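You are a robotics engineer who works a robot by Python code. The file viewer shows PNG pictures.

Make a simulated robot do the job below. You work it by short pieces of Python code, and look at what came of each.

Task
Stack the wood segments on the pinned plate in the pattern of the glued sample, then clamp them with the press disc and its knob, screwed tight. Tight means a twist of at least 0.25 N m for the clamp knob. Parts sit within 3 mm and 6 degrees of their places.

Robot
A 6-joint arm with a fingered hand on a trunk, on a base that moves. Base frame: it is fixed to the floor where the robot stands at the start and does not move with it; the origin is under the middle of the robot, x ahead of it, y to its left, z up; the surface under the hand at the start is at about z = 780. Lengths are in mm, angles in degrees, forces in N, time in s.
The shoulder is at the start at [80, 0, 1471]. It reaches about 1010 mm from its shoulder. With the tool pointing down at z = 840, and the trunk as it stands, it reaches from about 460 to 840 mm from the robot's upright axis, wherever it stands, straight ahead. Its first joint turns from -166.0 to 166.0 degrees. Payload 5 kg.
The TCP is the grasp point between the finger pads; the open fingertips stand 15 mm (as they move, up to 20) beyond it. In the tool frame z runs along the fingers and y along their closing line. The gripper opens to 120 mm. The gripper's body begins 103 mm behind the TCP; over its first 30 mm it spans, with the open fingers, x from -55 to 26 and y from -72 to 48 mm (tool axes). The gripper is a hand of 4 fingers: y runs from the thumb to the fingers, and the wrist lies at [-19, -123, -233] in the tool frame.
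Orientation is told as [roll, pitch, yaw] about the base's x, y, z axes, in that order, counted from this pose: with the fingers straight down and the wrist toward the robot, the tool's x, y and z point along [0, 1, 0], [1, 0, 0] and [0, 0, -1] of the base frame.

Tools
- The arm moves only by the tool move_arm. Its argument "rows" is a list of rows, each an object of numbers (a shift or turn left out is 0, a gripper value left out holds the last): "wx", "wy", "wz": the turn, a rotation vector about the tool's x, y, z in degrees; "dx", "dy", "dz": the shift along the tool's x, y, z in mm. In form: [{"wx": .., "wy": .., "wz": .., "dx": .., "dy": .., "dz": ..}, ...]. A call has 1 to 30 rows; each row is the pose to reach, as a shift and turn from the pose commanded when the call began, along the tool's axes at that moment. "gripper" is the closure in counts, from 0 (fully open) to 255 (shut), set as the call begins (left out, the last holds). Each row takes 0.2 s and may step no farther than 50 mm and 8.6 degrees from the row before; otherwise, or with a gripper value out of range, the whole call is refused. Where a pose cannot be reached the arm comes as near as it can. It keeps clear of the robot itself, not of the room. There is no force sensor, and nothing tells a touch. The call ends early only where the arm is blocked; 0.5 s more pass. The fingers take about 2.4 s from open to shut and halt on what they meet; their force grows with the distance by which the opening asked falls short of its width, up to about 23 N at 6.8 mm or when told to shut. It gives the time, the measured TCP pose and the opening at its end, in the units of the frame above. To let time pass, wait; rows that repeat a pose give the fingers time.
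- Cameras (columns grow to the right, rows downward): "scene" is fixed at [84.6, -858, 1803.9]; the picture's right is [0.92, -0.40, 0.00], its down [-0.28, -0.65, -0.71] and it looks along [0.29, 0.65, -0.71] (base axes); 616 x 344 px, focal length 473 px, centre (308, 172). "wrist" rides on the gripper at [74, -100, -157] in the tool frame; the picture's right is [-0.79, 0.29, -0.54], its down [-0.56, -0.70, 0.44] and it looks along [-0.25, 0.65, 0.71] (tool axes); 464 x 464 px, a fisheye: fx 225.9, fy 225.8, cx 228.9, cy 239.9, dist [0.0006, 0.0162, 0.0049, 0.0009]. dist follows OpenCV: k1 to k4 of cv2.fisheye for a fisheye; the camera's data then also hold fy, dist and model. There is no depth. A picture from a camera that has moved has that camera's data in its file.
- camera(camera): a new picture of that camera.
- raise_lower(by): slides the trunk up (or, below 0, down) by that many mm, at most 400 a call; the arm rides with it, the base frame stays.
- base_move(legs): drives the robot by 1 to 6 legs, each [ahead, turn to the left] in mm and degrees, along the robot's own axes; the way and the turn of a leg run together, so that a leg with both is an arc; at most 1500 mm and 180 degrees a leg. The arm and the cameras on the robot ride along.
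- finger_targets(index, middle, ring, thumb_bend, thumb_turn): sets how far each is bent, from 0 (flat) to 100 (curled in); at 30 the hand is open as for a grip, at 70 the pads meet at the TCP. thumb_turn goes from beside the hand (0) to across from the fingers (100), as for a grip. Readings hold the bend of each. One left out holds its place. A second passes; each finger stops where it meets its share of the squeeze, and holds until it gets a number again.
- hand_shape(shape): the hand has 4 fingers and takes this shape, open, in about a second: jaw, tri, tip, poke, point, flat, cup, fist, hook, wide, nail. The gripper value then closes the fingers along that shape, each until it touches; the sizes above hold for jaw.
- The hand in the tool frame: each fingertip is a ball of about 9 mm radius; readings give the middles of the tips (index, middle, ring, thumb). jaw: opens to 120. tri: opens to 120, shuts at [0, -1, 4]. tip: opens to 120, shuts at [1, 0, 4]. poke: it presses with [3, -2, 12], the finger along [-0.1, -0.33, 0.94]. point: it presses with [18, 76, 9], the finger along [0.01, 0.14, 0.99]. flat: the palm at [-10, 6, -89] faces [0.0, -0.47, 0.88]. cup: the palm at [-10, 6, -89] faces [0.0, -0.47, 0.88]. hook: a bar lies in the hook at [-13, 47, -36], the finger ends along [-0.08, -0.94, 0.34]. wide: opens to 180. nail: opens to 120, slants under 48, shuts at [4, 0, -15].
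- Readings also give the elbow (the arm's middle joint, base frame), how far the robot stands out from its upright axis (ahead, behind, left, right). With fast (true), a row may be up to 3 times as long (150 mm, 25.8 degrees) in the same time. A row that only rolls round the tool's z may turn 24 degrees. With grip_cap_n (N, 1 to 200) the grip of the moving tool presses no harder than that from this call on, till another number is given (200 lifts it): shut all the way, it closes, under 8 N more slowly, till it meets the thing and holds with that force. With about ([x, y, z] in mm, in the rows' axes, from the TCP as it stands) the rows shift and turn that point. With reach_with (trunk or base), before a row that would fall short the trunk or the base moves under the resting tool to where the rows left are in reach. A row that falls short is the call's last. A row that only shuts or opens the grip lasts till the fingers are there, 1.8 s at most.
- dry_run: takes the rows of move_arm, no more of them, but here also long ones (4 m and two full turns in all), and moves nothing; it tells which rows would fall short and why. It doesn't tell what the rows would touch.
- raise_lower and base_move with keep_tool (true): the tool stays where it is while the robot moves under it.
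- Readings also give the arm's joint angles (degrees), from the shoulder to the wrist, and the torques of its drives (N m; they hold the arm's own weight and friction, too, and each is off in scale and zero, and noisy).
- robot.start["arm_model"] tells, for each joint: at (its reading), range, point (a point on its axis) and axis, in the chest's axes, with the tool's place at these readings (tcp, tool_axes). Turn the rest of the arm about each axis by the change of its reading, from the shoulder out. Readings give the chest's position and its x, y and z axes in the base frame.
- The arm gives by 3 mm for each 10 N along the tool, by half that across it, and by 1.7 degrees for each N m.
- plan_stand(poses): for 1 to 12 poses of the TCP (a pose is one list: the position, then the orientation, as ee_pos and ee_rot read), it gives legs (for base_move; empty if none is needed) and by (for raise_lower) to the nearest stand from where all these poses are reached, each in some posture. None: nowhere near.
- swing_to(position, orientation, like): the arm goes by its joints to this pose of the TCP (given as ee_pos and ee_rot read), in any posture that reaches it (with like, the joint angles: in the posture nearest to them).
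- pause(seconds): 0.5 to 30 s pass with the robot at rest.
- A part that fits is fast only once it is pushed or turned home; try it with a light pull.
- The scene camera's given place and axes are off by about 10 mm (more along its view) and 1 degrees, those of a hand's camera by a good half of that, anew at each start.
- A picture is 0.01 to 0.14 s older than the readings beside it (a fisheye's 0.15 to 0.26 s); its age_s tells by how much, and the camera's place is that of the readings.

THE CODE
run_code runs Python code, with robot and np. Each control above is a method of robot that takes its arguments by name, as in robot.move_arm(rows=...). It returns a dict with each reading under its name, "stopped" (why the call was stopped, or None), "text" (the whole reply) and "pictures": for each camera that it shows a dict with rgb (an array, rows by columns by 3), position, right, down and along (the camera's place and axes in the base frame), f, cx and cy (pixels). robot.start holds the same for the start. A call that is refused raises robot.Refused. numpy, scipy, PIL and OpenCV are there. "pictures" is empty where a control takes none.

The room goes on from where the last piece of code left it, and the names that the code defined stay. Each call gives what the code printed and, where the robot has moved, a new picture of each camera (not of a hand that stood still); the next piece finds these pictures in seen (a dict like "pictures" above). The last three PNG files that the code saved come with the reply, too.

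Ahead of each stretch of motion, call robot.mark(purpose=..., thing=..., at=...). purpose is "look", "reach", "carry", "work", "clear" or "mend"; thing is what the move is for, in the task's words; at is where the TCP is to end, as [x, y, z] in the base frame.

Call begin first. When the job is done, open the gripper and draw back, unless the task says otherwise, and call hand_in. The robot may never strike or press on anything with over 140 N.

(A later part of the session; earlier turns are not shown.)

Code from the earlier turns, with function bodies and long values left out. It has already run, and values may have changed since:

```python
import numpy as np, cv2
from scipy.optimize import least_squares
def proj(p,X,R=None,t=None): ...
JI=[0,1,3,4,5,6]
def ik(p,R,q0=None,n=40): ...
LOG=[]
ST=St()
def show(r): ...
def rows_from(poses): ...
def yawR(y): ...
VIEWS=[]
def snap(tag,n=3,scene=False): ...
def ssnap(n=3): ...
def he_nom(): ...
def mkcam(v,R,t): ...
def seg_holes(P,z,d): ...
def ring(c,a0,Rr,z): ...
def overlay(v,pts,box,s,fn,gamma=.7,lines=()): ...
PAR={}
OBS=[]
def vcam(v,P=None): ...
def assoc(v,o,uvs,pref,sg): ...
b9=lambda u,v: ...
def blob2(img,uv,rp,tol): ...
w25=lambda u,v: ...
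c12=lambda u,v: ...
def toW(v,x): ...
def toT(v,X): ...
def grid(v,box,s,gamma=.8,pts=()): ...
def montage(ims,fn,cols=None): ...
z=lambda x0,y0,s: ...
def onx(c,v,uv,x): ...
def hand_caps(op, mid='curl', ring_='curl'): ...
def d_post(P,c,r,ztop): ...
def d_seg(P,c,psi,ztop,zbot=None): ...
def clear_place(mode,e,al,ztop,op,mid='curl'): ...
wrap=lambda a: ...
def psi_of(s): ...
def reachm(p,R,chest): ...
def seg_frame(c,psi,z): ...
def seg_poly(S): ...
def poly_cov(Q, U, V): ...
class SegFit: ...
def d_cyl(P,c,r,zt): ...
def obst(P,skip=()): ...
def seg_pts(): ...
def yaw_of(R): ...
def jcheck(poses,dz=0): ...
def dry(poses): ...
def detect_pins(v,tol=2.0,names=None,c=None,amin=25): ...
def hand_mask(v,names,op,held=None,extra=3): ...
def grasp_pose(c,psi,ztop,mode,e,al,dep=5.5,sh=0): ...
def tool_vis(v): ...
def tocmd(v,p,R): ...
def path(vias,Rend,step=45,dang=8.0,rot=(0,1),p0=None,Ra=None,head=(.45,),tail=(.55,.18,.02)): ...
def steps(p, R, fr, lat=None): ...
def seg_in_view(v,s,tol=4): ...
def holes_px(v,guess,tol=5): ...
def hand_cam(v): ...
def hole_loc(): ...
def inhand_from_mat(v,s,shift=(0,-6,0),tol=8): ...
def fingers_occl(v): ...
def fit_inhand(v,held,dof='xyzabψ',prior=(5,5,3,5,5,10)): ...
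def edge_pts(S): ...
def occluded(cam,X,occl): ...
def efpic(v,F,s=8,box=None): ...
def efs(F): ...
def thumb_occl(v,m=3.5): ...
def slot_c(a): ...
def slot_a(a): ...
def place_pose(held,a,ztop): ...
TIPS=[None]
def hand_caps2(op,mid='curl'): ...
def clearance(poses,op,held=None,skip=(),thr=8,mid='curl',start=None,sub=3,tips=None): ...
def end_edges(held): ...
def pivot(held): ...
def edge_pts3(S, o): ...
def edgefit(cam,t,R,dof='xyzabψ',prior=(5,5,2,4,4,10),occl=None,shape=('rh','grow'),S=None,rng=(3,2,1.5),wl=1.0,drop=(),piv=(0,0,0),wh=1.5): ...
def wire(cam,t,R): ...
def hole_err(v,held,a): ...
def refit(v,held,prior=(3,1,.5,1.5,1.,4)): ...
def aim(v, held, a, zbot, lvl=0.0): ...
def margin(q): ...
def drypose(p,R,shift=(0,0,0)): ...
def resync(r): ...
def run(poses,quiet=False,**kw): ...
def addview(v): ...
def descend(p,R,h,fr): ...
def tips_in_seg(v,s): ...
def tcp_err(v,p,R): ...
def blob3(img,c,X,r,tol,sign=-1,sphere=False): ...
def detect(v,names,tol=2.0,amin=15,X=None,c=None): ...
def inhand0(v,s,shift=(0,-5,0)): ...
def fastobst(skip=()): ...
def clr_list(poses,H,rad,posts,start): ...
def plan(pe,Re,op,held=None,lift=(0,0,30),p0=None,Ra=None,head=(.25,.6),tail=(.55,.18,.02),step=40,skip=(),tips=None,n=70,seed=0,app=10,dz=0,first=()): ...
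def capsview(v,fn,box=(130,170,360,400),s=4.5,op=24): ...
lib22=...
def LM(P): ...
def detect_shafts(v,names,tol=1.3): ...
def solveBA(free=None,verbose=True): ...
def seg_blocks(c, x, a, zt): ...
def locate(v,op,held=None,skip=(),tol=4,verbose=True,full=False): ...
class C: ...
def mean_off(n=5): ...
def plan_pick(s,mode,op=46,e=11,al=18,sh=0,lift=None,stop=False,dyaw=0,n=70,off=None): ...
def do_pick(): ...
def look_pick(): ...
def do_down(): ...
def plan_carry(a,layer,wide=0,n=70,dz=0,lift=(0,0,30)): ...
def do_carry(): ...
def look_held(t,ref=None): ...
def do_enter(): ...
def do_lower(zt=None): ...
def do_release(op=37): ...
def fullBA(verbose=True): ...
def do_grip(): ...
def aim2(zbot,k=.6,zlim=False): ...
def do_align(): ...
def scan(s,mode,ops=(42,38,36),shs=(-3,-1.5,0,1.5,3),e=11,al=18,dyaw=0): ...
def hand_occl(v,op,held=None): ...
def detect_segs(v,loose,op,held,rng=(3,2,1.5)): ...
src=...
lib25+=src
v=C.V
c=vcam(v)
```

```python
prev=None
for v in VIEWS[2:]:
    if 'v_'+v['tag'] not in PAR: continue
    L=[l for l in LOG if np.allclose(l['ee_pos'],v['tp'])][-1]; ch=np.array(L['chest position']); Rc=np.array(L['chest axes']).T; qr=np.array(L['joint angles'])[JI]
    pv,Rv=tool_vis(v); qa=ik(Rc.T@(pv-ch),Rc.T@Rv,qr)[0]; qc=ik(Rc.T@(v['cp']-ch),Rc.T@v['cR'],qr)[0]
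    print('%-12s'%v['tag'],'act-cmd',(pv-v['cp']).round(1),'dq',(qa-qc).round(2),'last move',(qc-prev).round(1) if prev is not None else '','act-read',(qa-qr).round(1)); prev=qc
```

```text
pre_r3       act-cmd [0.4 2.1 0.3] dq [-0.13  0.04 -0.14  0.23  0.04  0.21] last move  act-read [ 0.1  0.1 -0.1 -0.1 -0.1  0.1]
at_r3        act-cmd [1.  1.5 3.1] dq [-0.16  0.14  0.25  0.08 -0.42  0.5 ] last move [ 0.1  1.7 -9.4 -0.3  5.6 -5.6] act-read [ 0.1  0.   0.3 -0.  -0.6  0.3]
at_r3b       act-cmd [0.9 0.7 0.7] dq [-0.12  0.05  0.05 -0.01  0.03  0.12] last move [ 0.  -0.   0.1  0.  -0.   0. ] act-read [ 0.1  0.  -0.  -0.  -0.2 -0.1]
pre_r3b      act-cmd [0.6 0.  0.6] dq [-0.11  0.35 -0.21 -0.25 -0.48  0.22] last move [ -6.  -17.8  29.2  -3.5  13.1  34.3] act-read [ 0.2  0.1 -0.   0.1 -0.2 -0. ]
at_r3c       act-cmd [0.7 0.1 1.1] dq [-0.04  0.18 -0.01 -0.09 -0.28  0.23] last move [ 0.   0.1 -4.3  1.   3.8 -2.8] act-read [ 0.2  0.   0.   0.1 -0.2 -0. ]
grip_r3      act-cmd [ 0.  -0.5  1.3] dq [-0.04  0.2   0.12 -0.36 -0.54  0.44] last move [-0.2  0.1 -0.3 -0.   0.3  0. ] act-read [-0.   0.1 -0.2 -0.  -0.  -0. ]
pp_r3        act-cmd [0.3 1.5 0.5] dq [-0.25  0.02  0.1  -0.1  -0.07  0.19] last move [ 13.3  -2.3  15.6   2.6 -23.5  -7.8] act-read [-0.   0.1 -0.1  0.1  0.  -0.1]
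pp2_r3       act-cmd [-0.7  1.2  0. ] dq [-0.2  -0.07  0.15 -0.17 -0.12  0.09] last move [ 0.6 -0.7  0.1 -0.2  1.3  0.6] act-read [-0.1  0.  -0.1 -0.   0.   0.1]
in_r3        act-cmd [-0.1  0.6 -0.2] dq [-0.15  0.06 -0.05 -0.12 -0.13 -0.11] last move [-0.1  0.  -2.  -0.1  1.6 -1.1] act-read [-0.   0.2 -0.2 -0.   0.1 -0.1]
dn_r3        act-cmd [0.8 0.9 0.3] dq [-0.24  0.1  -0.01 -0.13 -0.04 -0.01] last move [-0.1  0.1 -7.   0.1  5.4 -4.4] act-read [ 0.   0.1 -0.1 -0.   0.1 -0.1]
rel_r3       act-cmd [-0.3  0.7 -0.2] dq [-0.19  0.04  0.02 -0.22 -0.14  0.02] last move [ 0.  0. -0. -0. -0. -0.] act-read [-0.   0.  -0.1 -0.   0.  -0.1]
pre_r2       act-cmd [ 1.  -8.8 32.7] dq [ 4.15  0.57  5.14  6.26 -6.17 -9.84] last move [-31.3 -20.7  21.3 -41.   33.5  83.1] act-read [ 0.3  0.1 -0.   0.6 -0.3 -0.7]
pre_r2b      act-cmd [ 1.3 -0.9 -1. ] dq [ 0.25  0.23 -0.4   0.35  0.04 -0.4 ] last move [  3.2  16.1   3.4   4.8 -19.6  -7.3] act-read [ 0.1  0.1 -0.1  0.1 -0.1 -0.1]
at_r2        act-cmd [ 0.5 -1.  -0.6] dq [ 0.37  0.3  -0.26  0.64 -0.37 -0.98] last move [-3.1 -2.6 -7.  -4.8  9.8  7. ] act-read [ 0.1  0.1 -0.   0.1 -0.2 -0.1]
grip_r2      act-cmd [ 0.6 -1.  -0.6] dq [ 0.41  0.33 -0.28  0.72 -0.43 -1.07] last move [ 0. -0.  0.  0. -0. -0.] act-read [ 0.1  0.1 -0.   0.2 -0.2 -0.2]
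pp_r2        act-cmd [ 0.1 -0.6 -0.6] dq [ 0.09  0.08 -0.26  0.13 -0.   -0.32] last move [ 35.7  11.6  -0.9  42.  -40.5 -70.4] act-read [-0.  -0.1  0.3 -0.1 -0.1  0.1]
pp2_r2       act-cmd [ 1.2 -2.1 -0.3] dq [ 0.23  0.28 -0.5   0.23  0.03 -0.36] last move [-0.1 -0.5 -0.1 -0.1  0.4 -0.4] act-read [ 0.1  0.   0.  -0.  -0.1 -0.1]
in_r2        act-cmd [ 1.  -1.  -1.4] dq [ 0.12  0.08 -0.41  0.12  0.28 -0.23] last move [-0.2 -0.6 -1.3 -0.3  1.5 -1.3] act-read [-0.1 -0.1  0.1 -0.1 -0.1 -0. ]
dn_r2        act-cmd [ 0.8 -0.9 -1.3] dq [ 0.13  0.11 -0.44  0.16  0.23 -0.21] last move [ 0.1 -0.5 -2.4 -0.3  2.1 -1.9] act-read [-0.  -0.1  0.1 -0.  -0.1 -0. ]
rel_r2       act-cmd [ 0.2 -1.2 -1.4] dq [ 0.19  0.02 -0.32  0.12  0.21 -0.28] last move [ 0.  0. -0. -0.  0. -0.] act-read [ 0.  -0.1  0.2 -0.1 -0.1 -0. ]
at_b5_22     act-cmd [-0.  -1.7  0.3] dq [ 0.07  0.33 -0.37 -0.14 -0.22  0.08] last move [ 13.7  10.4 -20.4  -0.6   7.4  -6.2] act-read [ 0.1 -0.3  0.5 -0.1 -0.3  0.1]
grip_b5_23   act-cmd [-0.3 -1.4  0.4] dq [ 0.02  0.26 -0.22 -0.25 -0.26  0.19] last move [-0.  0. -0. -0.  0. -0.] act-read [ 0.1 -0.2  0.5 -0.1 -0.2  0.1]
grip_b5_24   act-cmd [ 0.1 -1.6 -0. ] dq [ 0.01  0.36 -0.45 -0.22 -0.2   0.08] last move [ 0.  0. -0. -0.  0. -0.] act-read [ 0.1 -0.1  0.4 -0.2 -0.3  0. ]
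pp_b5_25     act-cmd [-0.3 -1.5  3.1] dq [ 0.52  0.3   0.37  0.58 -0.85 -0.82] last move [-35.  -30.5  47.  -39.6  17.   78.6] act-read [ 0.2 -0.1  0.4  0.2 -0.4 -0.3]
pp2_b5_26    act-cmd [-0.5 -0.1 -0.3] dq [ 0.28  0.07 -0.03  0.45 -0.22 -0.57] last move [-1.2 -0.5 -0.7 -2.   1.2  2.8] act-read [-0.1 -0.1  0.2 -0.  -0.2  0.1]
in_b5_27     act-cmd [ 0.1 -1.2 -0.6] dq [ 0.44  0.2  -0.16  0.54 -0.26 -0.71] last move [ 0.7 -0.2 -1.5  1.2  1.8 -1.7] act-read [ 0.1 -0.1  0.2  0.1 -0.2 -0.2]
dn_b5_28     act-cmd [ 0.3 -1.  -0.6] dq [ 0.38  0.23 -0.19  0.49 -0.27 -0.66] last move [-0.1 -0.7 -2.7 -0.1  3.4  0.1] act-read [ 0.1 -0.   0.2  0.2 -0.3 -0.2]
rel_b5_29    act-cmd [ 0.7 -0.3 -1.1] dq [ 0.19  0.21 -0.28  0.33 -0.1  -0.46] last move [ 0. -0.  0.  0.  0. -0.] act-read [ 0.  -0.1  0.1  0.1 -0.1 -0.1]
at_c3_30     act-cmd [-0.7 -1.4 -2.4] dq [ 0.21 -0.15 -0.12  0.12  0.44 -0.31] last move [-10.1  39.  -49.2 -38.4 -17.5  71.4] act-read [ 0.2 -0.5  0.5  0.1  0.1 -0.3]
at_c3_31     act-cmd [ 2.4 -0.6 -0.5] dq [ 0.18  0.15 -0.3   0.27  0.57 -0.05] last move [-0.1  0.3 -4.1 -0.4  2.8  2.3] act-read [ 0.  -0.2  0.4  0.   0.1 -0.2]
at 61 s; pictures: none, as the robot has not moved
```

```python
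Rb=yawR(yaw_of(C.R))
run(steps(ST.cp-2.8*Rb[:,0]+[0,0,-2.0]+.3*Rb[:,1],ST.cR,[1,.1])); look_pick()
```

```text
t 61.1 pos [596.8, -151.2, 808.3] rot [18.1, -0.2, -96.9] cmd [ 595.4 -152.2  807. ] [ 17.9  -0.3 -97.1] open 42.6 stop None
   tips [[-0.1, 30.3, 5.3], [-11.8, -5.2, -56.7], [-32.5, -8.5, -65.2], [0.7, -31.0, 1.7]] q [1.8, 23.5, 0.0, 70.1, -39.0, -81.6, 102.8] chest z 1397.5
at_c3_32 holes 12 0.22 tips 1 [ 0.2  -0.38] shafts 4 0.35/0.35 dv [ 2.54  1.13 -0.94  0.09  0.04  0.14] tool [ 598.2 -152.3  806.7] [ 18.1  -0.  -96.8]
   {} [[30.0, -9.6, -6.6], [-31.3, -10.3, -3.0]] tcp err (x,y,up) [ 0.6 -1.3  0.1] rot [-0.  -0.1  0.1]
at 61 s; pictures: scene, wrist
```

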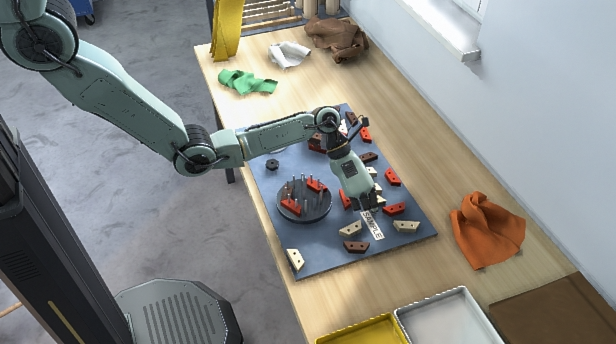

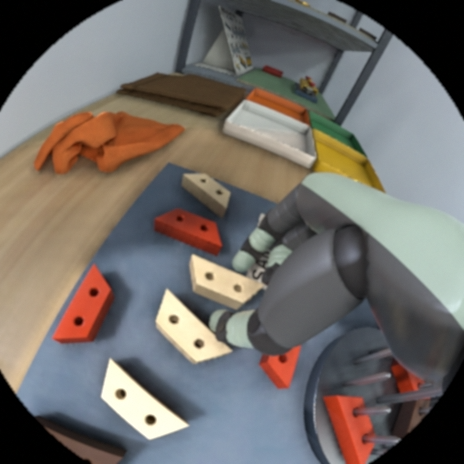

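```python
do_grip(); plan_carry(-94,1); print([x[0].round().tolist() for x in C.ps])
```

```text
t 61.8 pos [596.9, -151.5, 807.0] rot [18.0, 0.1, -97.0] cmd [ 595.4 -152.2  807. ] [ 17.9  -0.3 -97.1] open 28.0 stop None
   tips [[0.1, 22.2, 4.8], [-11.8, -5.2, -56.7], [-32.0, -8.1, -65.7], [0.8, -28.8, 4.0]] q [1.9, 23.5, 0.0, 70.3, -38.7, -81.8, 102.6] chest z 1397.5
t 62.5 pos [596.7, -151.6, 807.1] rot [18.0, -0.2, -96.9] cmd [ 595.4 -152.2  807. ] [ 17.9  -0.3 -97.1] open 16.4 stop None
   tips [[1.7, 15.9, 5.0], [-12.2, -4.8, -56.1], [-32.0, -8.1, -65.7], [1.9, -23.7, 4.1]] q [1.8, 23.5, 0.0, 70.2, -39.0, -81.8, 102.6] chest z 1397.5
grip_c3_33 holes 10 0.13 tips 2 [-0.05 -0.23] shafts 3 0.13/0.13 dv [ 2.57  0.86 -0.11  0.06 -0.03  0.23] tool [ 596.7 -151.9  807.7] [ 18.   -0.1 -96.7]
   hole dist 24.94 turn -3.2 in hand [12.7 -3.1  3.5] 
    planar d [ 0.17 -0.89  0.    0.    0.   -1.11] ex {'rh': 0.19, 'grow': 0.11} res {0: -0.1, 2: 0.27, 4: -0.04, 5: 0.15, 8: 0.45} rms 0.26 n 100 
    free d [ 0.05  0.    0.15 -0.19 -2.44  0.15] ex {'rh': 0.14, 'grow': -0.06} res {0: -0.1, 2: 0.5, 4: -0.03, 5: 0.11, 8: 0.04} rms 0.19 n 102
   plan rows 11 clear [ 8. 17. 31. 45. 40. 30. 23. 14. 10.  6.  6.] joints (np.float64(17.5), 6, np.float64(9.2), array([ -1.,  -2., 117., -38., -96.,  86.]))
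   every row is in reach
   down [(870, {}), (846, {}), (822.5, {'plate': (4.5, 'ix', 0), 'placed': (1.0, 'th', 0)})]
[[595.0, -152.0, 817.0], [595.0, -152.0, 841.0], [571.0, -150.0, 864.0], [540.0, -148.0, 878.0], [509.0, -146.0, 888.0], [476.0, -144.0, 897.0], [444.0, -139.0, 902.0], [428.0, -128.0, 893.0], [422.0, -121.0, 884.0], [420.0, -119.0, 881.0], [420.0, -118.0, 880.0]]
at 62 s; pictures: scene, wrist, a.png
```

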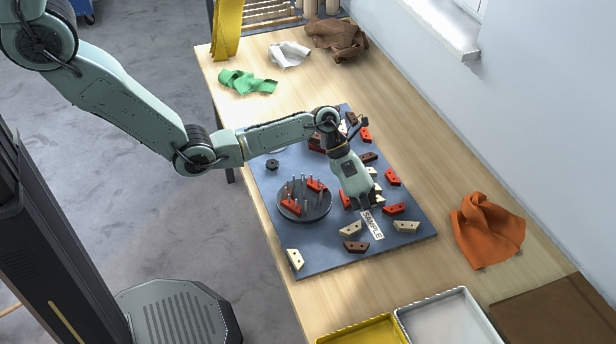

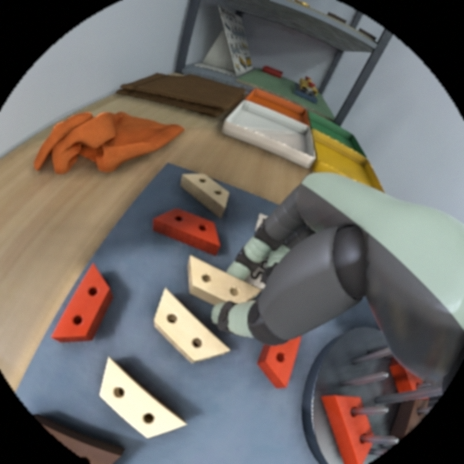

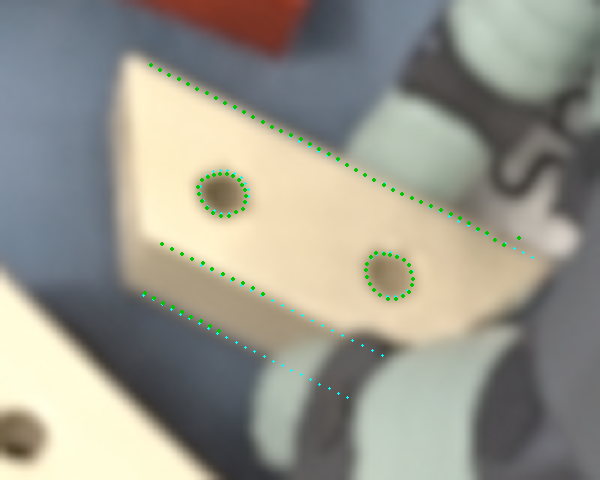

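```python
do_carry(); do_align(); efpic(C.V,C.F,6).save('a.png')
```

```text
t 65.0 pos [420.8, -119.9, 879.6] rot [17.6, -0.3, -89.8] cmd [ 420.  -118.1  880.4] [ 17.8  -0.4 -89.8] open 16.4 stop None
   tips [[2.4, 15.0, 5.1], [-11.4, -2.6, -69.9], [-33.4, -5.2, -78.0], [1.9, -23.7, 4.1]] q [-0.9, -2.2, 0.0, 116.6, -37.7, -95.7, 86.3] chest z 1397.5
pp_c3_34 holes 16 0.28 tips 7 [-0.13 -0.26] shafts 12 0.03/0.15 dv [ 1.04 -0.24  0.95 -0.05 -0.06  0.1 ] tool [ 420.6 -120.6  879. ] [ 17.8  -0.4 -89.7]
    d [ 0.27  0.13  0.06 -0.23 -0.49  2.85] ex {'rh': 0.07, 'grow': 0.12} res {0: -0.08, 2: 0.11, 4: -0.02, 5: 0.05, 8: 0.09} rms 0.11 n 100
   hole err (radial,along) [[2.99, -1.45], [1.82, -1.48]] world [-1.63 -2.29] bottom z [861.6 861.4] rot [-0.5 -0.7  2.6] act-cmd [ 0.6 -2.5 -1.4]
   corr [ 1.5  2.9 -1.5]
pp2_c3_35 holes 14 0.22 tips 7 [-0.1  -0.17] shafts 4 0.06/0.09 dv [ 0.56  1.47 -0.27  0.2  -0.11  0.26] tool [ 421.8 -116.8  877.4] [ 17.8  -0.2 -91.9]
    d [ 0.26  0.15  0.05 -0.19 -0.4   2.69] ex {'rh': 0.06, 'grow': 0.12} res {0: -0.1, 2: 0.2, 4: 0.01, 5: -0.05, 8: 0.09} rms 0.12 n 101
   hole err (radial,along) [[-0.88, -0.4], [-0.98, -0.41]] world [-0.34  0.96] bottom z [860.  859.8] rot [-0.4 -0.5  0.2] act-cmd [ 0.2 -1.7 -1.5]
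at 66 s; pictures: scene, wrist, a.png
```

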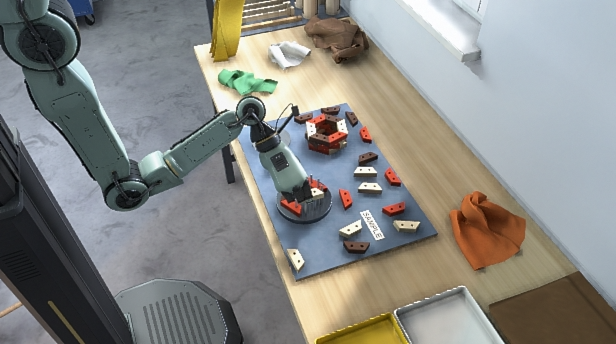

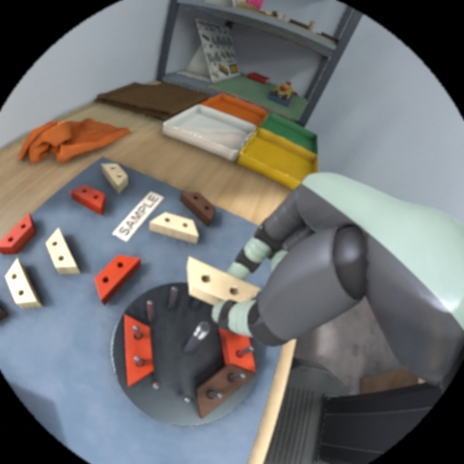

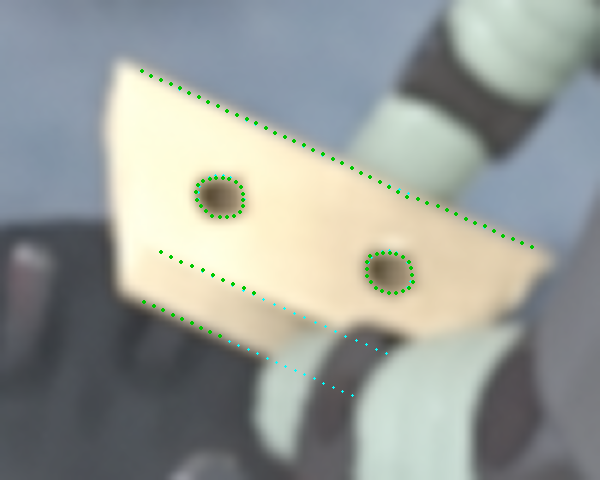

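```python
do_enter()
```

```text
corr [  0.2  -0.6 -12.9]
in_c3_36 holes 16 0.19 tips 8 [-0.15 -0.17] shafts 3 0.20/0.20 dv [ 0.97  0.83  0.13  0.08 -0.22  0.16] tool [ 422.5 -117.5  864.8] [ 17.8  -0.3 -92.1]
    d [ 0.38 -0.03  0.04  0.04 -0.71  0.17] ex {'rh': -0.05, 'grow': 0.12} res {0: -0.12, 2: 0.34, 4: 0.01, 5: -0.09, 8: 0.06} rms 0.12 n 101
   hole err (radial,along) [[0.25, 0.37], [0.14, 0.37]] world [ 0.35 -0.22] bottom z [847.4 847.3] rot [-0.3 -1.2  0.2] act-cmd [ 0.8 -1.7 -1.2]
at 67 s; pictures: scene, wrist, b.png
```

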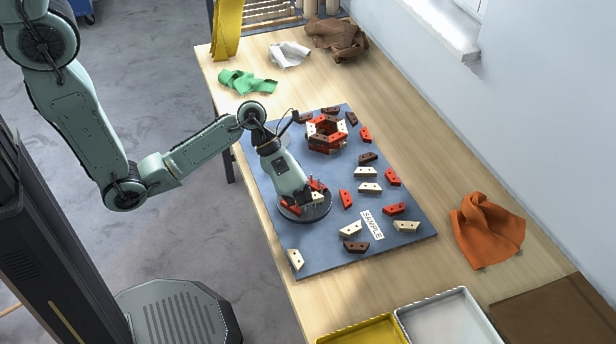

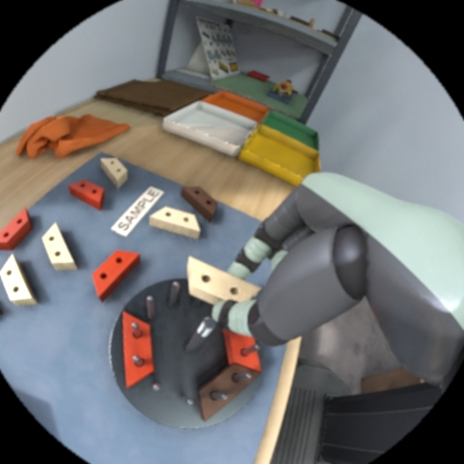

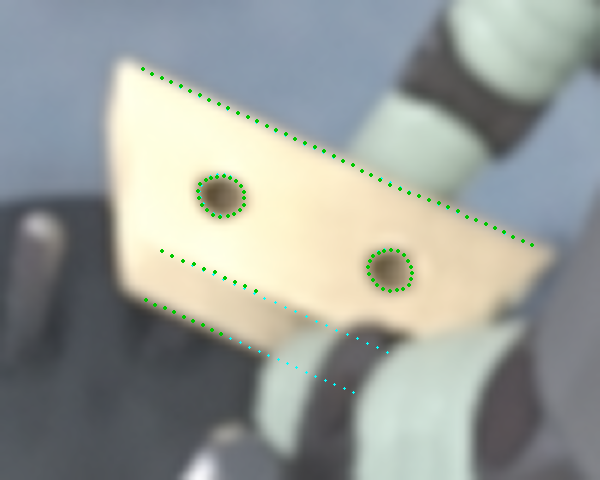

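```python
print([(zt,clearance([place_pose(C.h,C.a,zt)],24,tips=C.V['tips'],skip=('mat',),thr=6)) for zt in(835,831,828,825)])
do_lower(829); do_release(38)
```

```text
[(835, {'placed': (5.6, 'th', 0)}), (831, {'placed': (3.7, 'th', 0)}), (828, {'placed': (2.9, 'th', 0)}), (825, {'pins': (5.4, 'mid', 0), 'placed': (2.5, 'th', 0)})]
dn_c3_37 holes 13 0.28 tips 5 [-0.2  -0.44] shafts 2 0.09/0.09 dv [ 1.35  0.14 -0.21  0.12 -0.03  0.16] tool [ 422.1 -117.2  829.8] [ 17.8  -0.2 -92.1]
   hole err (radial,along) [[0.06, -0.11], [-0.05, -0.11]] world [-0.11  0.  ] bottom z [812.5 812.3] rot [-0.4 -1.2  0.2] act-cmd [ 0.5 -1.6  0.2]
t 71.0 pos [423.0, -116.2, 829.9] rot [17.7, -0.3, -92.2] cmd [ 421.6 -115.7  829.7] [ 17.8  -0.4 -92.6] open 39.0 stop None
   tips [[-0.2, 28.1, 4.6], [-10.6, -4.7, -58.0], [-32.7, -9.0, -65.4], [0.6, -29.9, 4.0]] q [-1.9, -2.9, 0.0, 108.9, -38.4, -90.9, 94.0] chest z 1397.5
rel_c3_38 holes 12 0.18 tips 6 [ 0.05 -0.01] shafts 4 0.39/0.39 dv [ 0.82 -0.04 -0.17  0.19  0.    0.16] tool [ 421.9 -117.2  830. ] [ 17.7  -0.2 -92. ]
at 71 s; pictures: scene, wrist, b.png, c.png
```

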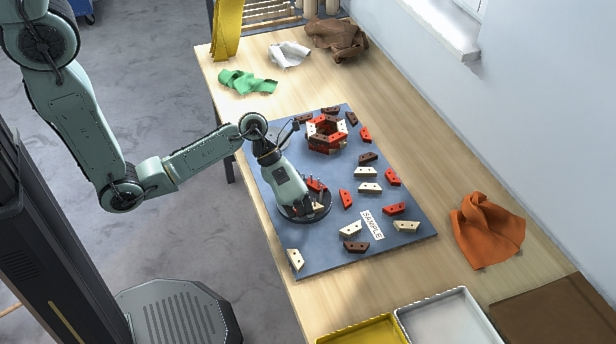

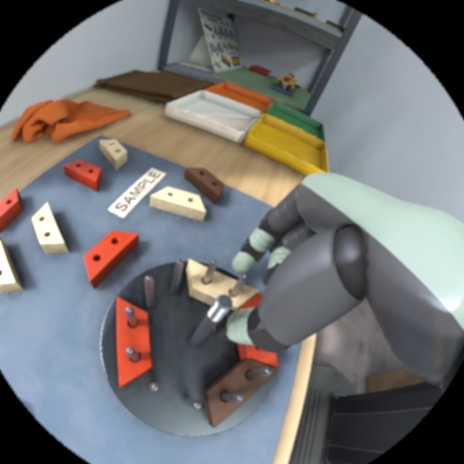

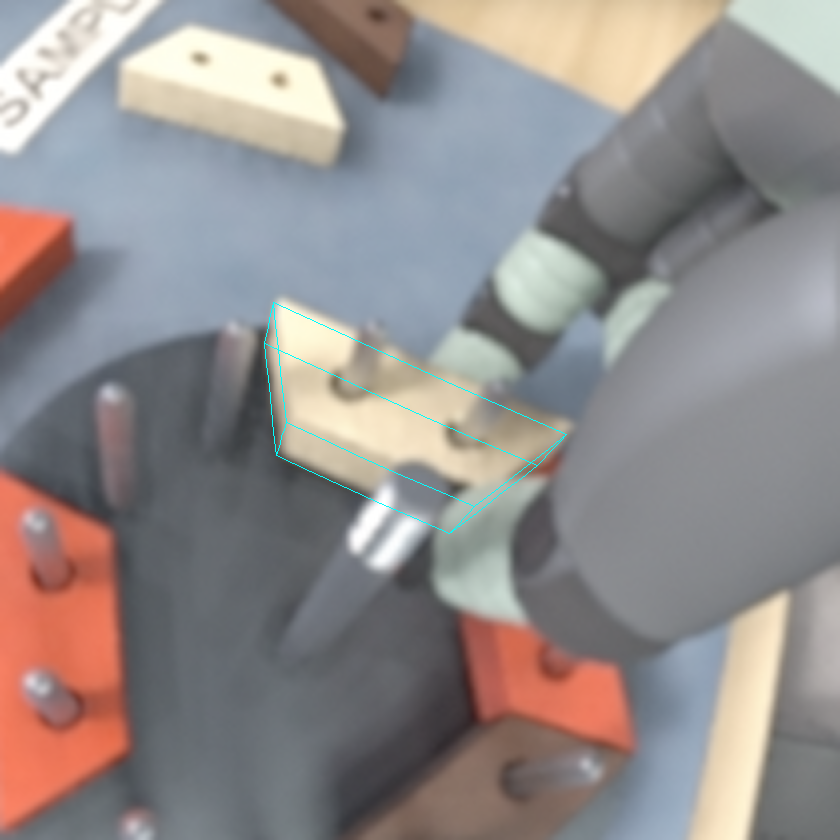

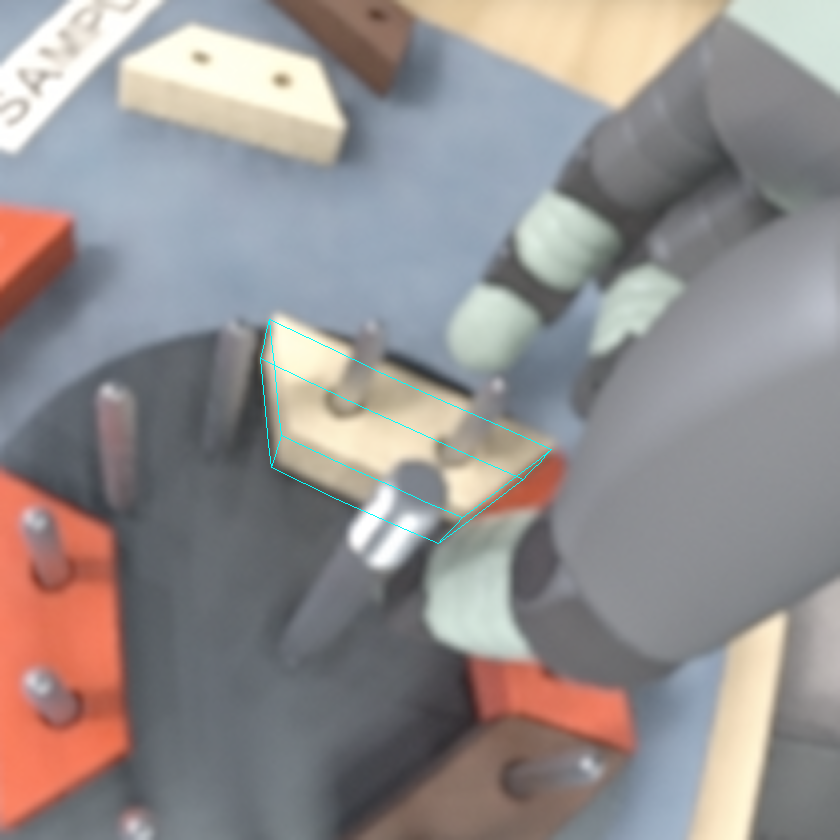

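```python
fullBA(False); print(PAR['pl'].round(2),PAR['g'].round(2))
plan_pick('b4','T',op=38,e=8.5,al=19,sh=-1.0,dyaw=3,stop=True); print([x[0].round().tolist() for x in C.ps]); do_pick()
```

```text
[438.66 -67.68  10.76 856.85 808.16 901.03] [808.32 844.38  25.37]
   plan rows 17 clear [ 6.  9.  9. 11. 23. 38. 44. 45. 57. 64. 75. 74. 30. 19. 18. 18. 18.] joints (np.float64(16.4), 3, np.float64(8.1), array([-12.,  33.,  58., -40., -80., 107.]))
   at grasp {'b4': (6.1, 'th', 2), 'c1': (0.7, 'ix', 2)} rows 17 (np.float64(16.4), 3, np.float64(8.1), array([-12.,  33.,  58., -40., -80., 107.])) every row is in reach
[[419.0, -116.0, 835.0], [418.0, -116.0, 849.0], [418.0, -115.0, 871.0], [420.0, -122.0, 896.0], [434.0, -152.0, 909.0], [464.0, -157.0, 910.0], [497.0, -143.0, 905.0], [527.0, -126.0, 899.0], [557.0, -108.0, 892.0], [586.0, -89.0, 885.0], [614.0, -68.0, 876.0], [638.0, -45.0, 866.0], [657.0, -19.0, 850.0], [666.0, -2.0, 839.0], [669.0, 6.0, 834.0], [670.0, 8.0, 832.0], [670.0, 8.0, 831.0]]
t 74.8 pos [670.4, 9.2, 831.3] rot [19.0, 0.1, -85.5] cmd [670.    8.3 831.5] [ 19.   -0.1 -85.7] open 39.1 stop None
   tips [[-0.2, 28.1, 4.6], [-11.8, -5.4, -56.5], [-32.7, -9.0, -65.4], [0.6, -29.9, 4.0]] q [-12.1, 33.6, 0.0, 56.9, -39.8, -80.1, 107.3] chest z 1397.5
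at_b4_39 holes 7 0.15 tips 0  shafts 0 0.00/0.00 dv [ 2.49  0.69 -0.01 -0.14 -0.07 -0.14] tool [672.2   8.1 830.2] [ 19.1  -0.2 -85.6]
   {} [[26.7, -5.9, 17.5], [-31.2, -8.0, 18.2]] tcp err (x,y,up) [ 2.  -1.4 23.4] rot [-0.2 -0.1 -0.4]
at 75 s; pictures: scene, wrist
```

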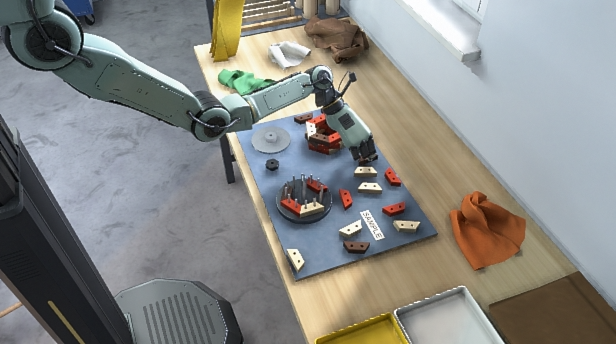

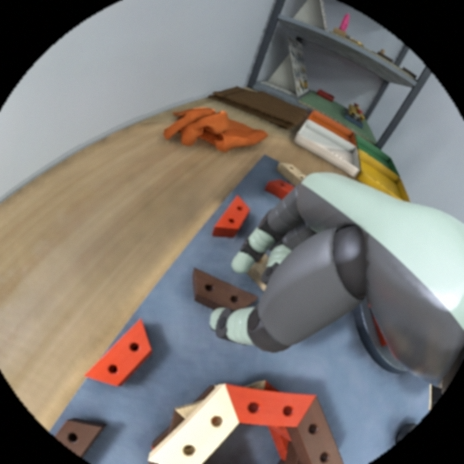

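```python
Rb=yawR(yaw_of(C.R)); pc,Rc=tocmd(C.V,C.p-1.0*Rb[:,1]+[0,0,.2],C.R)
run(steps(pc,Rc,[3,5,5,4,3,2,.8,.1],lat=1)); look_pick()
v=C.V; c=vcam(v)
overlay(v,[],(150,190,330,370),5.5,'b.png',lines=sum([wire(c,*seg_frame(PAR[s],psi_of(s),PAR['g'][0])) for s in('c1','b4','r4')],[]))
```

```text
t 76.5 pos [667.5, 7.9, 807.4] rot [18.9, 0.1, -85.0] cmd [668.1   7.8 808.2] [ 19.    0.  -85.3] open 39.1 stop None
   tips [[-0.2, 28.1, 4.6], [-11.8, -5.4, -56.5], [-32.7, -9.0, -65.4], [-0.3, -28.7, 4.3]] q [-12.0, 33.4, 0.0, 53.4, -40.2, -76.8, 109.2] chest z 1397.5
at_b4_40 holes 7 0.29 tips 0  shafts 0 0.00/0.00 dv [ 2.25  0.87  0.31 -0.15 -0.06 -0.01] tool [668.8   7.2 806.9] [ 19.1  -0.1 -85. ]
   {} [[27.5, -9.0, -5.7], [-29.2, -12.4, -5.6]] tcp err (x,y,up) [-1.5 -0.8  0.2] rot [-0.1 -0.1  0.2]
at 77 s; pictures: scene, wrist, b.png
```

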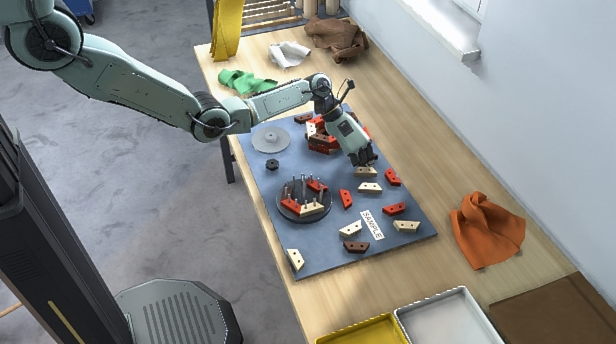

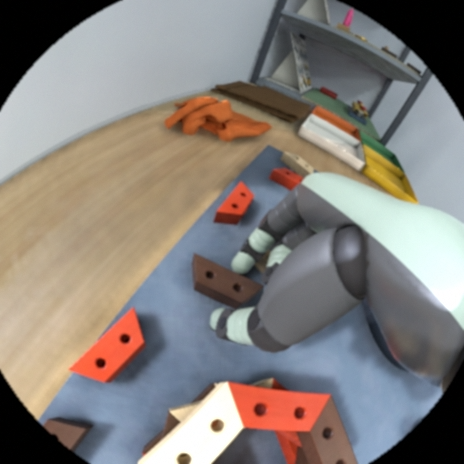

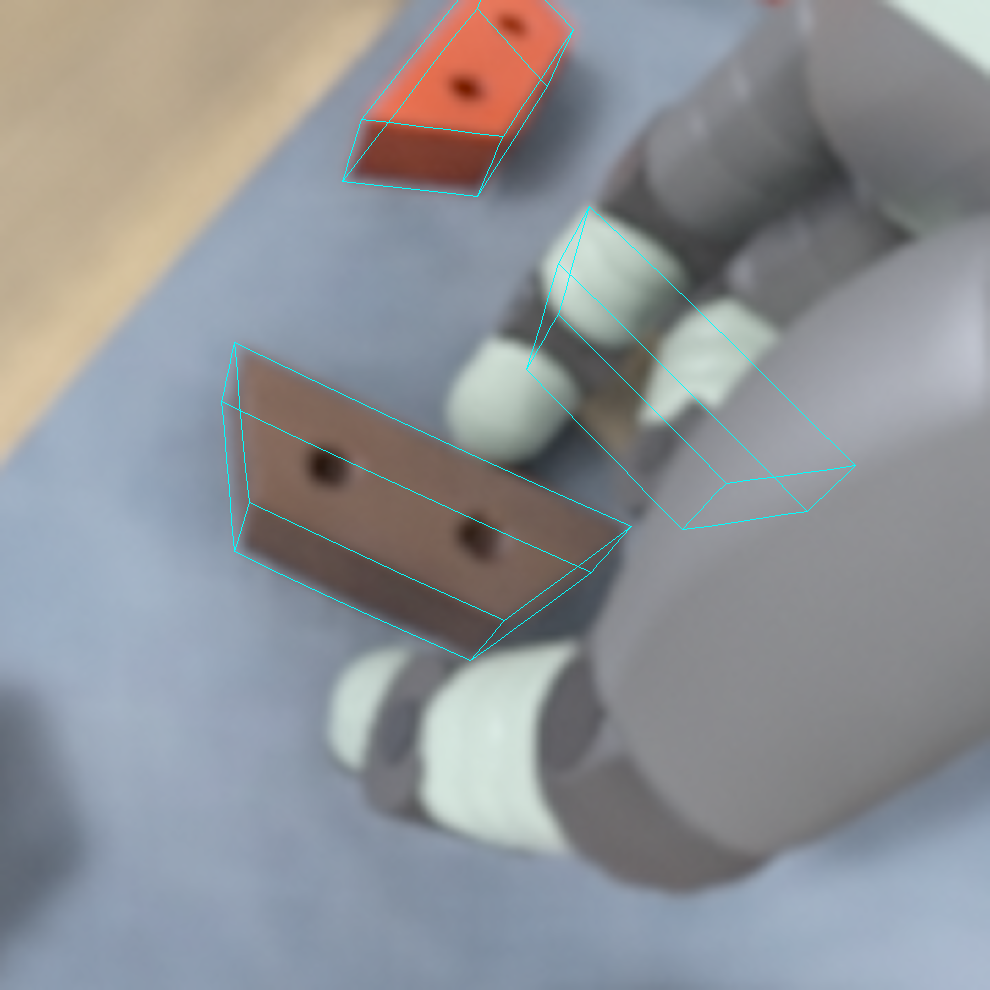

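```python
do_grip(); plan_carry(-34,1); print([x[0].round().tolist() for x in C.ps])
```

```text
t 78.4 pos [667.7, 7.5, 807.0] rot [18.9, 0.2, -85.0] cmd [668.1   7.8 808.2] [ 19.    0.  -85.3] open 19.7 stop None
   tips [[2.0, 18.2, 4.8], [-11.2, -4.9, -62.9], [-33.4, -7.1, -72.5], [-0.4, -20.3, 2.7]] q [-11.9, 33.5, 0.0, 53.3, -40.1, -76.8, 109.2] chest z 1397.5
grip_b4_41 holes 5 0.17 tips 0  shafts 0 0.00/0.00 dv [ 2.24  0.9   0.44  0.01 -0.02  0.04] tool [668.9   6.9 806.6] [ 19.    0.1 -85. ]
   hole dist 25.01 turn 1.8 in hand [12.4 -1.2  2.5] 
    planar d [-0.02 -0.74  0.    0.    0.   -0.24] ex {'rh': 0.06, 'grow': -0.02} res {0: 0.02, 2: 0.09, 4: -0.03, 5: 0.13, 8: 0.51} rms 0.21 n 100 
    free d [ 0.22 -0.03 -0.11 -0.18 -2.53  0.  ] ex {'rh': 0.04, 'grow': -0.25} res {0: 0.01, 2: 0.22, 4: -0.05, 5: 0.07, 8: -0.0} rms 0.16 n 100
   plan rows 12 clear [11. 23. 29. 67. 79. 65. 46. 31. 16. 10.  8.  7.] joints (np.float64(23.4), 11, np.float64(13.4), array([ 19.,  -1., 116.,   7., -74.,  20.]))
   every row is in reach
   down [(870, {}), (846, {}), (822.5, {'plate': (3.6, 'ix', 0), 'pins': (2.2, 'mid', 0), 'placed': (0.1, 'th', 0)})]
[[668.0, 8.0, 818.0], [668.0, 7.0, 842.0], [648.0, -14.0, 864.0], [623.0, -38.0, 877.0], [597.0, -62.0, 886.0], [569.0, -85.0, 894.0], [539.0, -105.0, 899.0], [504.0, -113.0, 901.0], [484.0, -110.0, 891.0], [475.0, -107.0, 884.0], [471.0, -105.0, 881.0], [471.0, -105.0, 881.0]]
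at 78 s; pictures: scene, wrist, a.png
```

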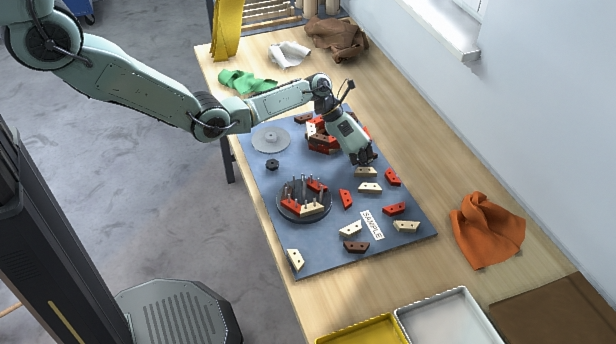

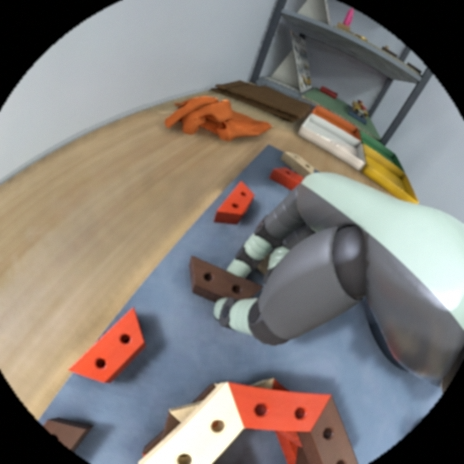

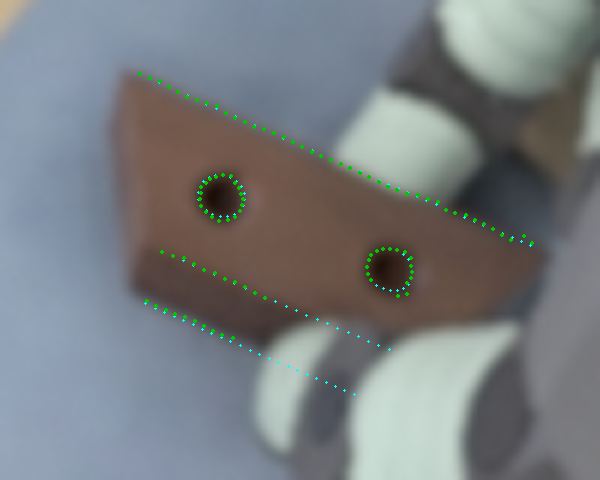

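```python
do_carry(); do_align(); efpic(C.V,C.F,6).save('a.png'); print(seg_in_view(C.V,'c1'))
```

```text
t 81.2 pos [471.8, -104.1, 879.2] rot [19.1, 0.0, -32.9] cmd [ 470.8 -105.   880.7] [ 18.9   0.2 -32.8] open 20.4 stop None
   tips [[0.3, 18.6, 4.5], [-10.7, -2.8, -68.6], [-33.4, -5.0, -77.6], [-0.4, -20.8, 2.2]] q [19.2, -1.5, 0.0, 115.7, 6.7, -73.7, 20.6] chest z 1397.5
pp_b4_42 holes 22 0.18 tips 8 [0.11 0.37] shafts 7 0.44/0.44 dv [-0.37  0.4   1.47  0.01  0.    0.1 ] tool [ 471.3 -105.4  880.1] [ 19.1   0.1 -32.8]
    d [ 0.33 -0.4  -0.19 -0.34 -0.27 -0.06] ex {'rh': -0.01, 'grow': -0.32} res {0: -0.04, 2: 0.28, 4: -0.08, 5: 0.08, 8: 0.2} rms 0.17 n 99
   hole err (radial,along) [[-0.35, -0.79], [-0.21, -0.79]] world [-0.68 -0.5 ] bottom z [863.6 863.5] rot [-0.2 -0.3 -0.3] act-cmd [ 0.4 -0.4 -0.6]
   corr [ 0.7  0.5 -3.6]
pp2_b4_43 holes 21 0.11 tips 4 [0.11 0.38] shafts 6 0.49/0.49 dv [ 0.82  0.42  0.29 -0.08  0.01  0.15] tool [ 471.1 -105.4  875.7] [ 19.1   0.1 -32.4]
    d [ 0.43 -0.32 -0.18 -0.45 -0.25 -0.4 ] ex {'rh': 0.01, 'grow': -0.32} res {0: -0.0, 2: 0.25, 4: -0.12, 5: 0.02, 8: 0.25} rms 0.21 n 93
   hole err (radial,along) [[-0.43, -0.77], [-0.35, -0.77]] world [-0.75 -0.42] bottom z [859.3 859.1] rot [-0.3 -0.3 -0.2] act-cmd [-0.4 -0.8 -1.4]
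{'c1a': array([ 0.14, -0.  ]), 'c1b': array([ 0.16, -0.13])}
at 82 s; pictures: scene, wrist, a.png
```

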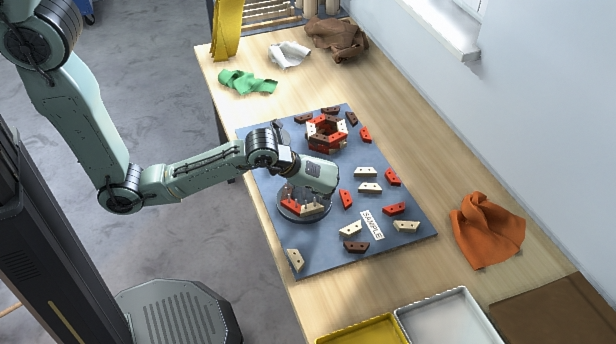

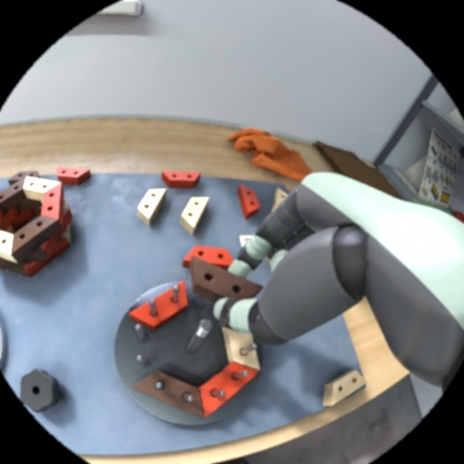

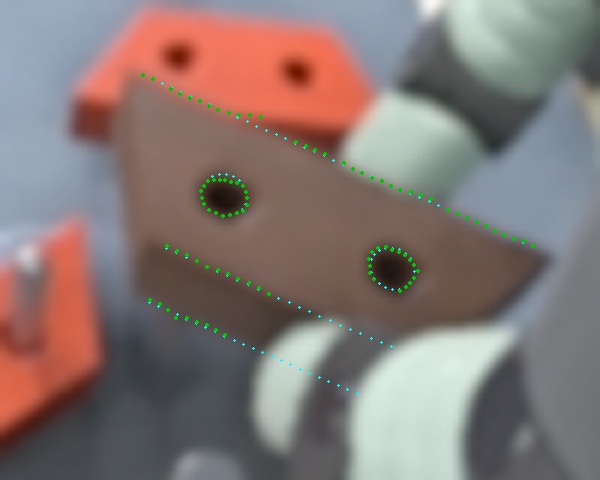

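```python
lib26=r'''
def plate_local(v,verbose=True):
    o=[o for vv,o in OBS if vv is v][0]; ks=[k for k in o if k[:2] in('pt','sh','rd')]; c=vcam(v)
    if len(ks)<4: return np.zeros(3)
    def f(x):
        P=dict(PAR); P['pl']=PAR['pl']+np.r_[x,0,0,0]; X=LM(P); r=[]
        for k in ks:
            e=proj(c,X[k])-o[k][0]; r+=list(e/.45) if len(o[k])==2 else [e@o[k][2]/.5]
        return np.r_[r,x/[.6,.6,.3]]
    x=least_squares(f,np.zeros(3),loss='soft_l1').x
    if verbose: print('   plate local',x.round(2),len(ks))
    return x
PLO=np.zeros(3)
def slot_c(a): return PAR['pl'][:2]+PLO[:2]+PAR['g'][2]/2/np.tan(np.radians(15))*np.array([np.cos(np.radians(a)),np.sin(np.radians(a))])
def slot_a(a): return wrap(PAR['pl'][2]+PLO[2]+15+30*round((a-PAR['pl'][2]-15)/30))
def look_held(t,ref=None):
    C.V=snap('%s_%s_%d'%(t,C.s,len(VIEWS))); locate(C.V,24,C.held); PLO[:]=plate_local(C.V); C.a=slot_a(C.a)
    C.h,C.F=refit(C.V,C.held if ref is None else ref); C.e,C.zb=hole_err(C.V,C.h,C.a)
    C.offs.append(C.V['cp']-tool_vis(C.V)[0])
'''
open('lib.py','a').write(lib26); exec(lib26)
for v in VIEWS:
    if v['tag'][:2] in('pp','in','re'): print(v['tag'],plate_local(v,False).round(2),end='; ')
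PLO[:]=plate_local(C.V); C.a=slot_a(C.a); hole_err(C.V,C.h,C.a)
do_enter()
```

```text
pp_r3 [0.08 0.01 0.09]; pp2_r3 [ 0.42  0.07 -0.07]; in_r3 [ 0.33  0.03 -0.11]; rel_r3 [ 0.08  0.   -0.05]; pp_r2 [ 0.15 -0.   -0.02]; pp2_r2 [ 0.77  0.24 -0.03]; in_r2 [0.77 0.2  0.14]; rel_r2 [0.2  0.06 0.05]; pp_b5_25 [-0.07 -0.   -0.12]; pp2_b5_26 [ 0.24  0.34 -0.06]; in_b5_27 [ 0.12  0.41 -0.13]; rel_b5_29 [-0.11  0.02 -0.12]; pp_c3_34 [-0.13  0.08  0.12]; pp2_c3_35 [0.25 0.12 0.08]; in_c3_36 [ 0.26  0.14 -0.06]; rel_c3_38 [ 0.04  0.04 -0.  ]; pp_b4_42 [ 0.14 -0.1  -0.11]; pp2_b4_43 [ 0.08 -0.18 -0.11];    plate local [ 0.08 -0.18 -0.11] 10
   hole err (radial,along) [[-0.57, -0.58], [-0.54, -0.58]] world [-0.78 -0.17] bottom z [859.3 859.1] rot [-0.3 -0.3 -0.1] act-cmd [-0.4 -0.8 -1.4]
   corr [  0.5  -0.  -12.2]
in_b4_44 holes 22 0.17 tips 6 [-0.04  0.11] shafts 6 0.35/0.35 dv [0.46 0.45 1.4  0.11 0.07 0.14] tool [ 473.1 -105.1  864.8] [ 19.2   0.1 -32.3]
   plate local [-0.02 -0.11 -0.04] 12
    d [-0.18 -0.1  -0.07 -0.04 -0.09 -0.55] ex {'rh': -0.01, 'grow': -0.18} res {0: -0.08, 2: 0.3, 4: -0.01, 5: 0.01, 8: 0.16} rms 0.20 n 97
   hole err (radial,along) [[0.82, 0.54], [1.12, 0.54]] world [ 1.11 -0.11] bottom z [848.3 848.2] rot [-0.3 -0.3 -0.7] act-cmd [ 1.  -0.6 -0.1]
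at 84 s; pictures: scene, wrist, b.png
```

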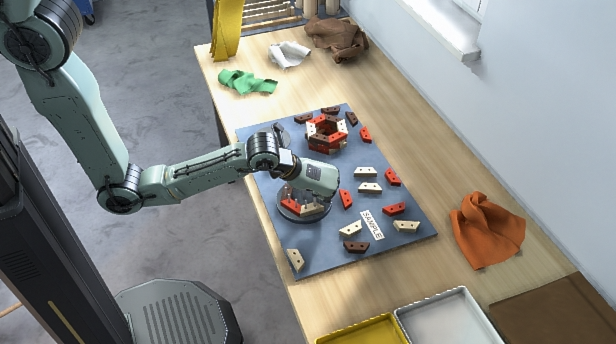

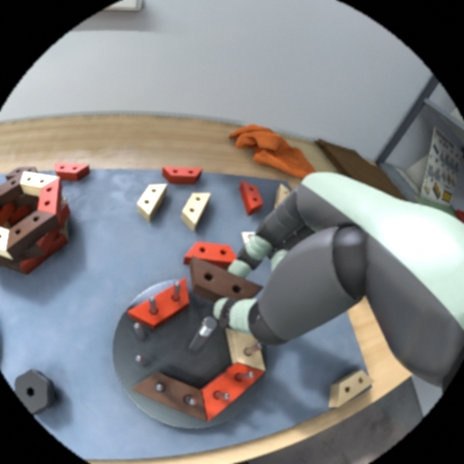

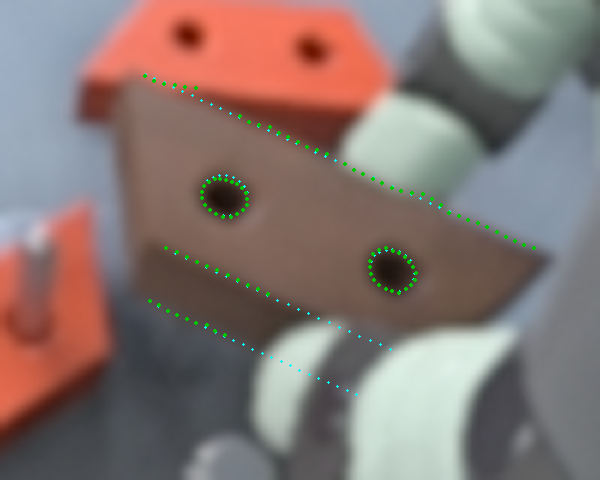

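```python
print([(zt,clearance([place_pose(C.h,C.a,zt)],24,tips=C.V['tips'],skip=('mat',),thr=6)) for zt in(835,831,828,825)])
do_lower(831)
```

```text
[(835, {'placed': (4.1, 'th', 0)}), (831, {'pins': (5.7, 'mid', 0), 'placed': (1.9, 'th', 0)}), (828, {'pins': (4.2, 'mid', 0), 'placed': (1.0, 'th', 0)}), (825, {'pins': (3.1, 'mid', 0), 'placed': (0.7, 'th', 0)})]
dn_b4_45 holes 19 0.15 tips 5 [0.19 0.15] shafts 6 0.42/0.43 dv [-0.09  0.27 -0.04  0.02  0.09  0.08] tool [ 471.2 -105.2  828.7] [ 19.2   0.2 -32.4]
   hole err (radial,along) [[-0.74, -0.59], [-0.42, -0.6]] world [-0.81 -0.17] bottom z [812.2 812.1] rot [-0.3 -0.3 -0.7] act-cmd [-0.5 -0.6 -0.9]
at 85 s; pictures: scene, wrist, b.png
```

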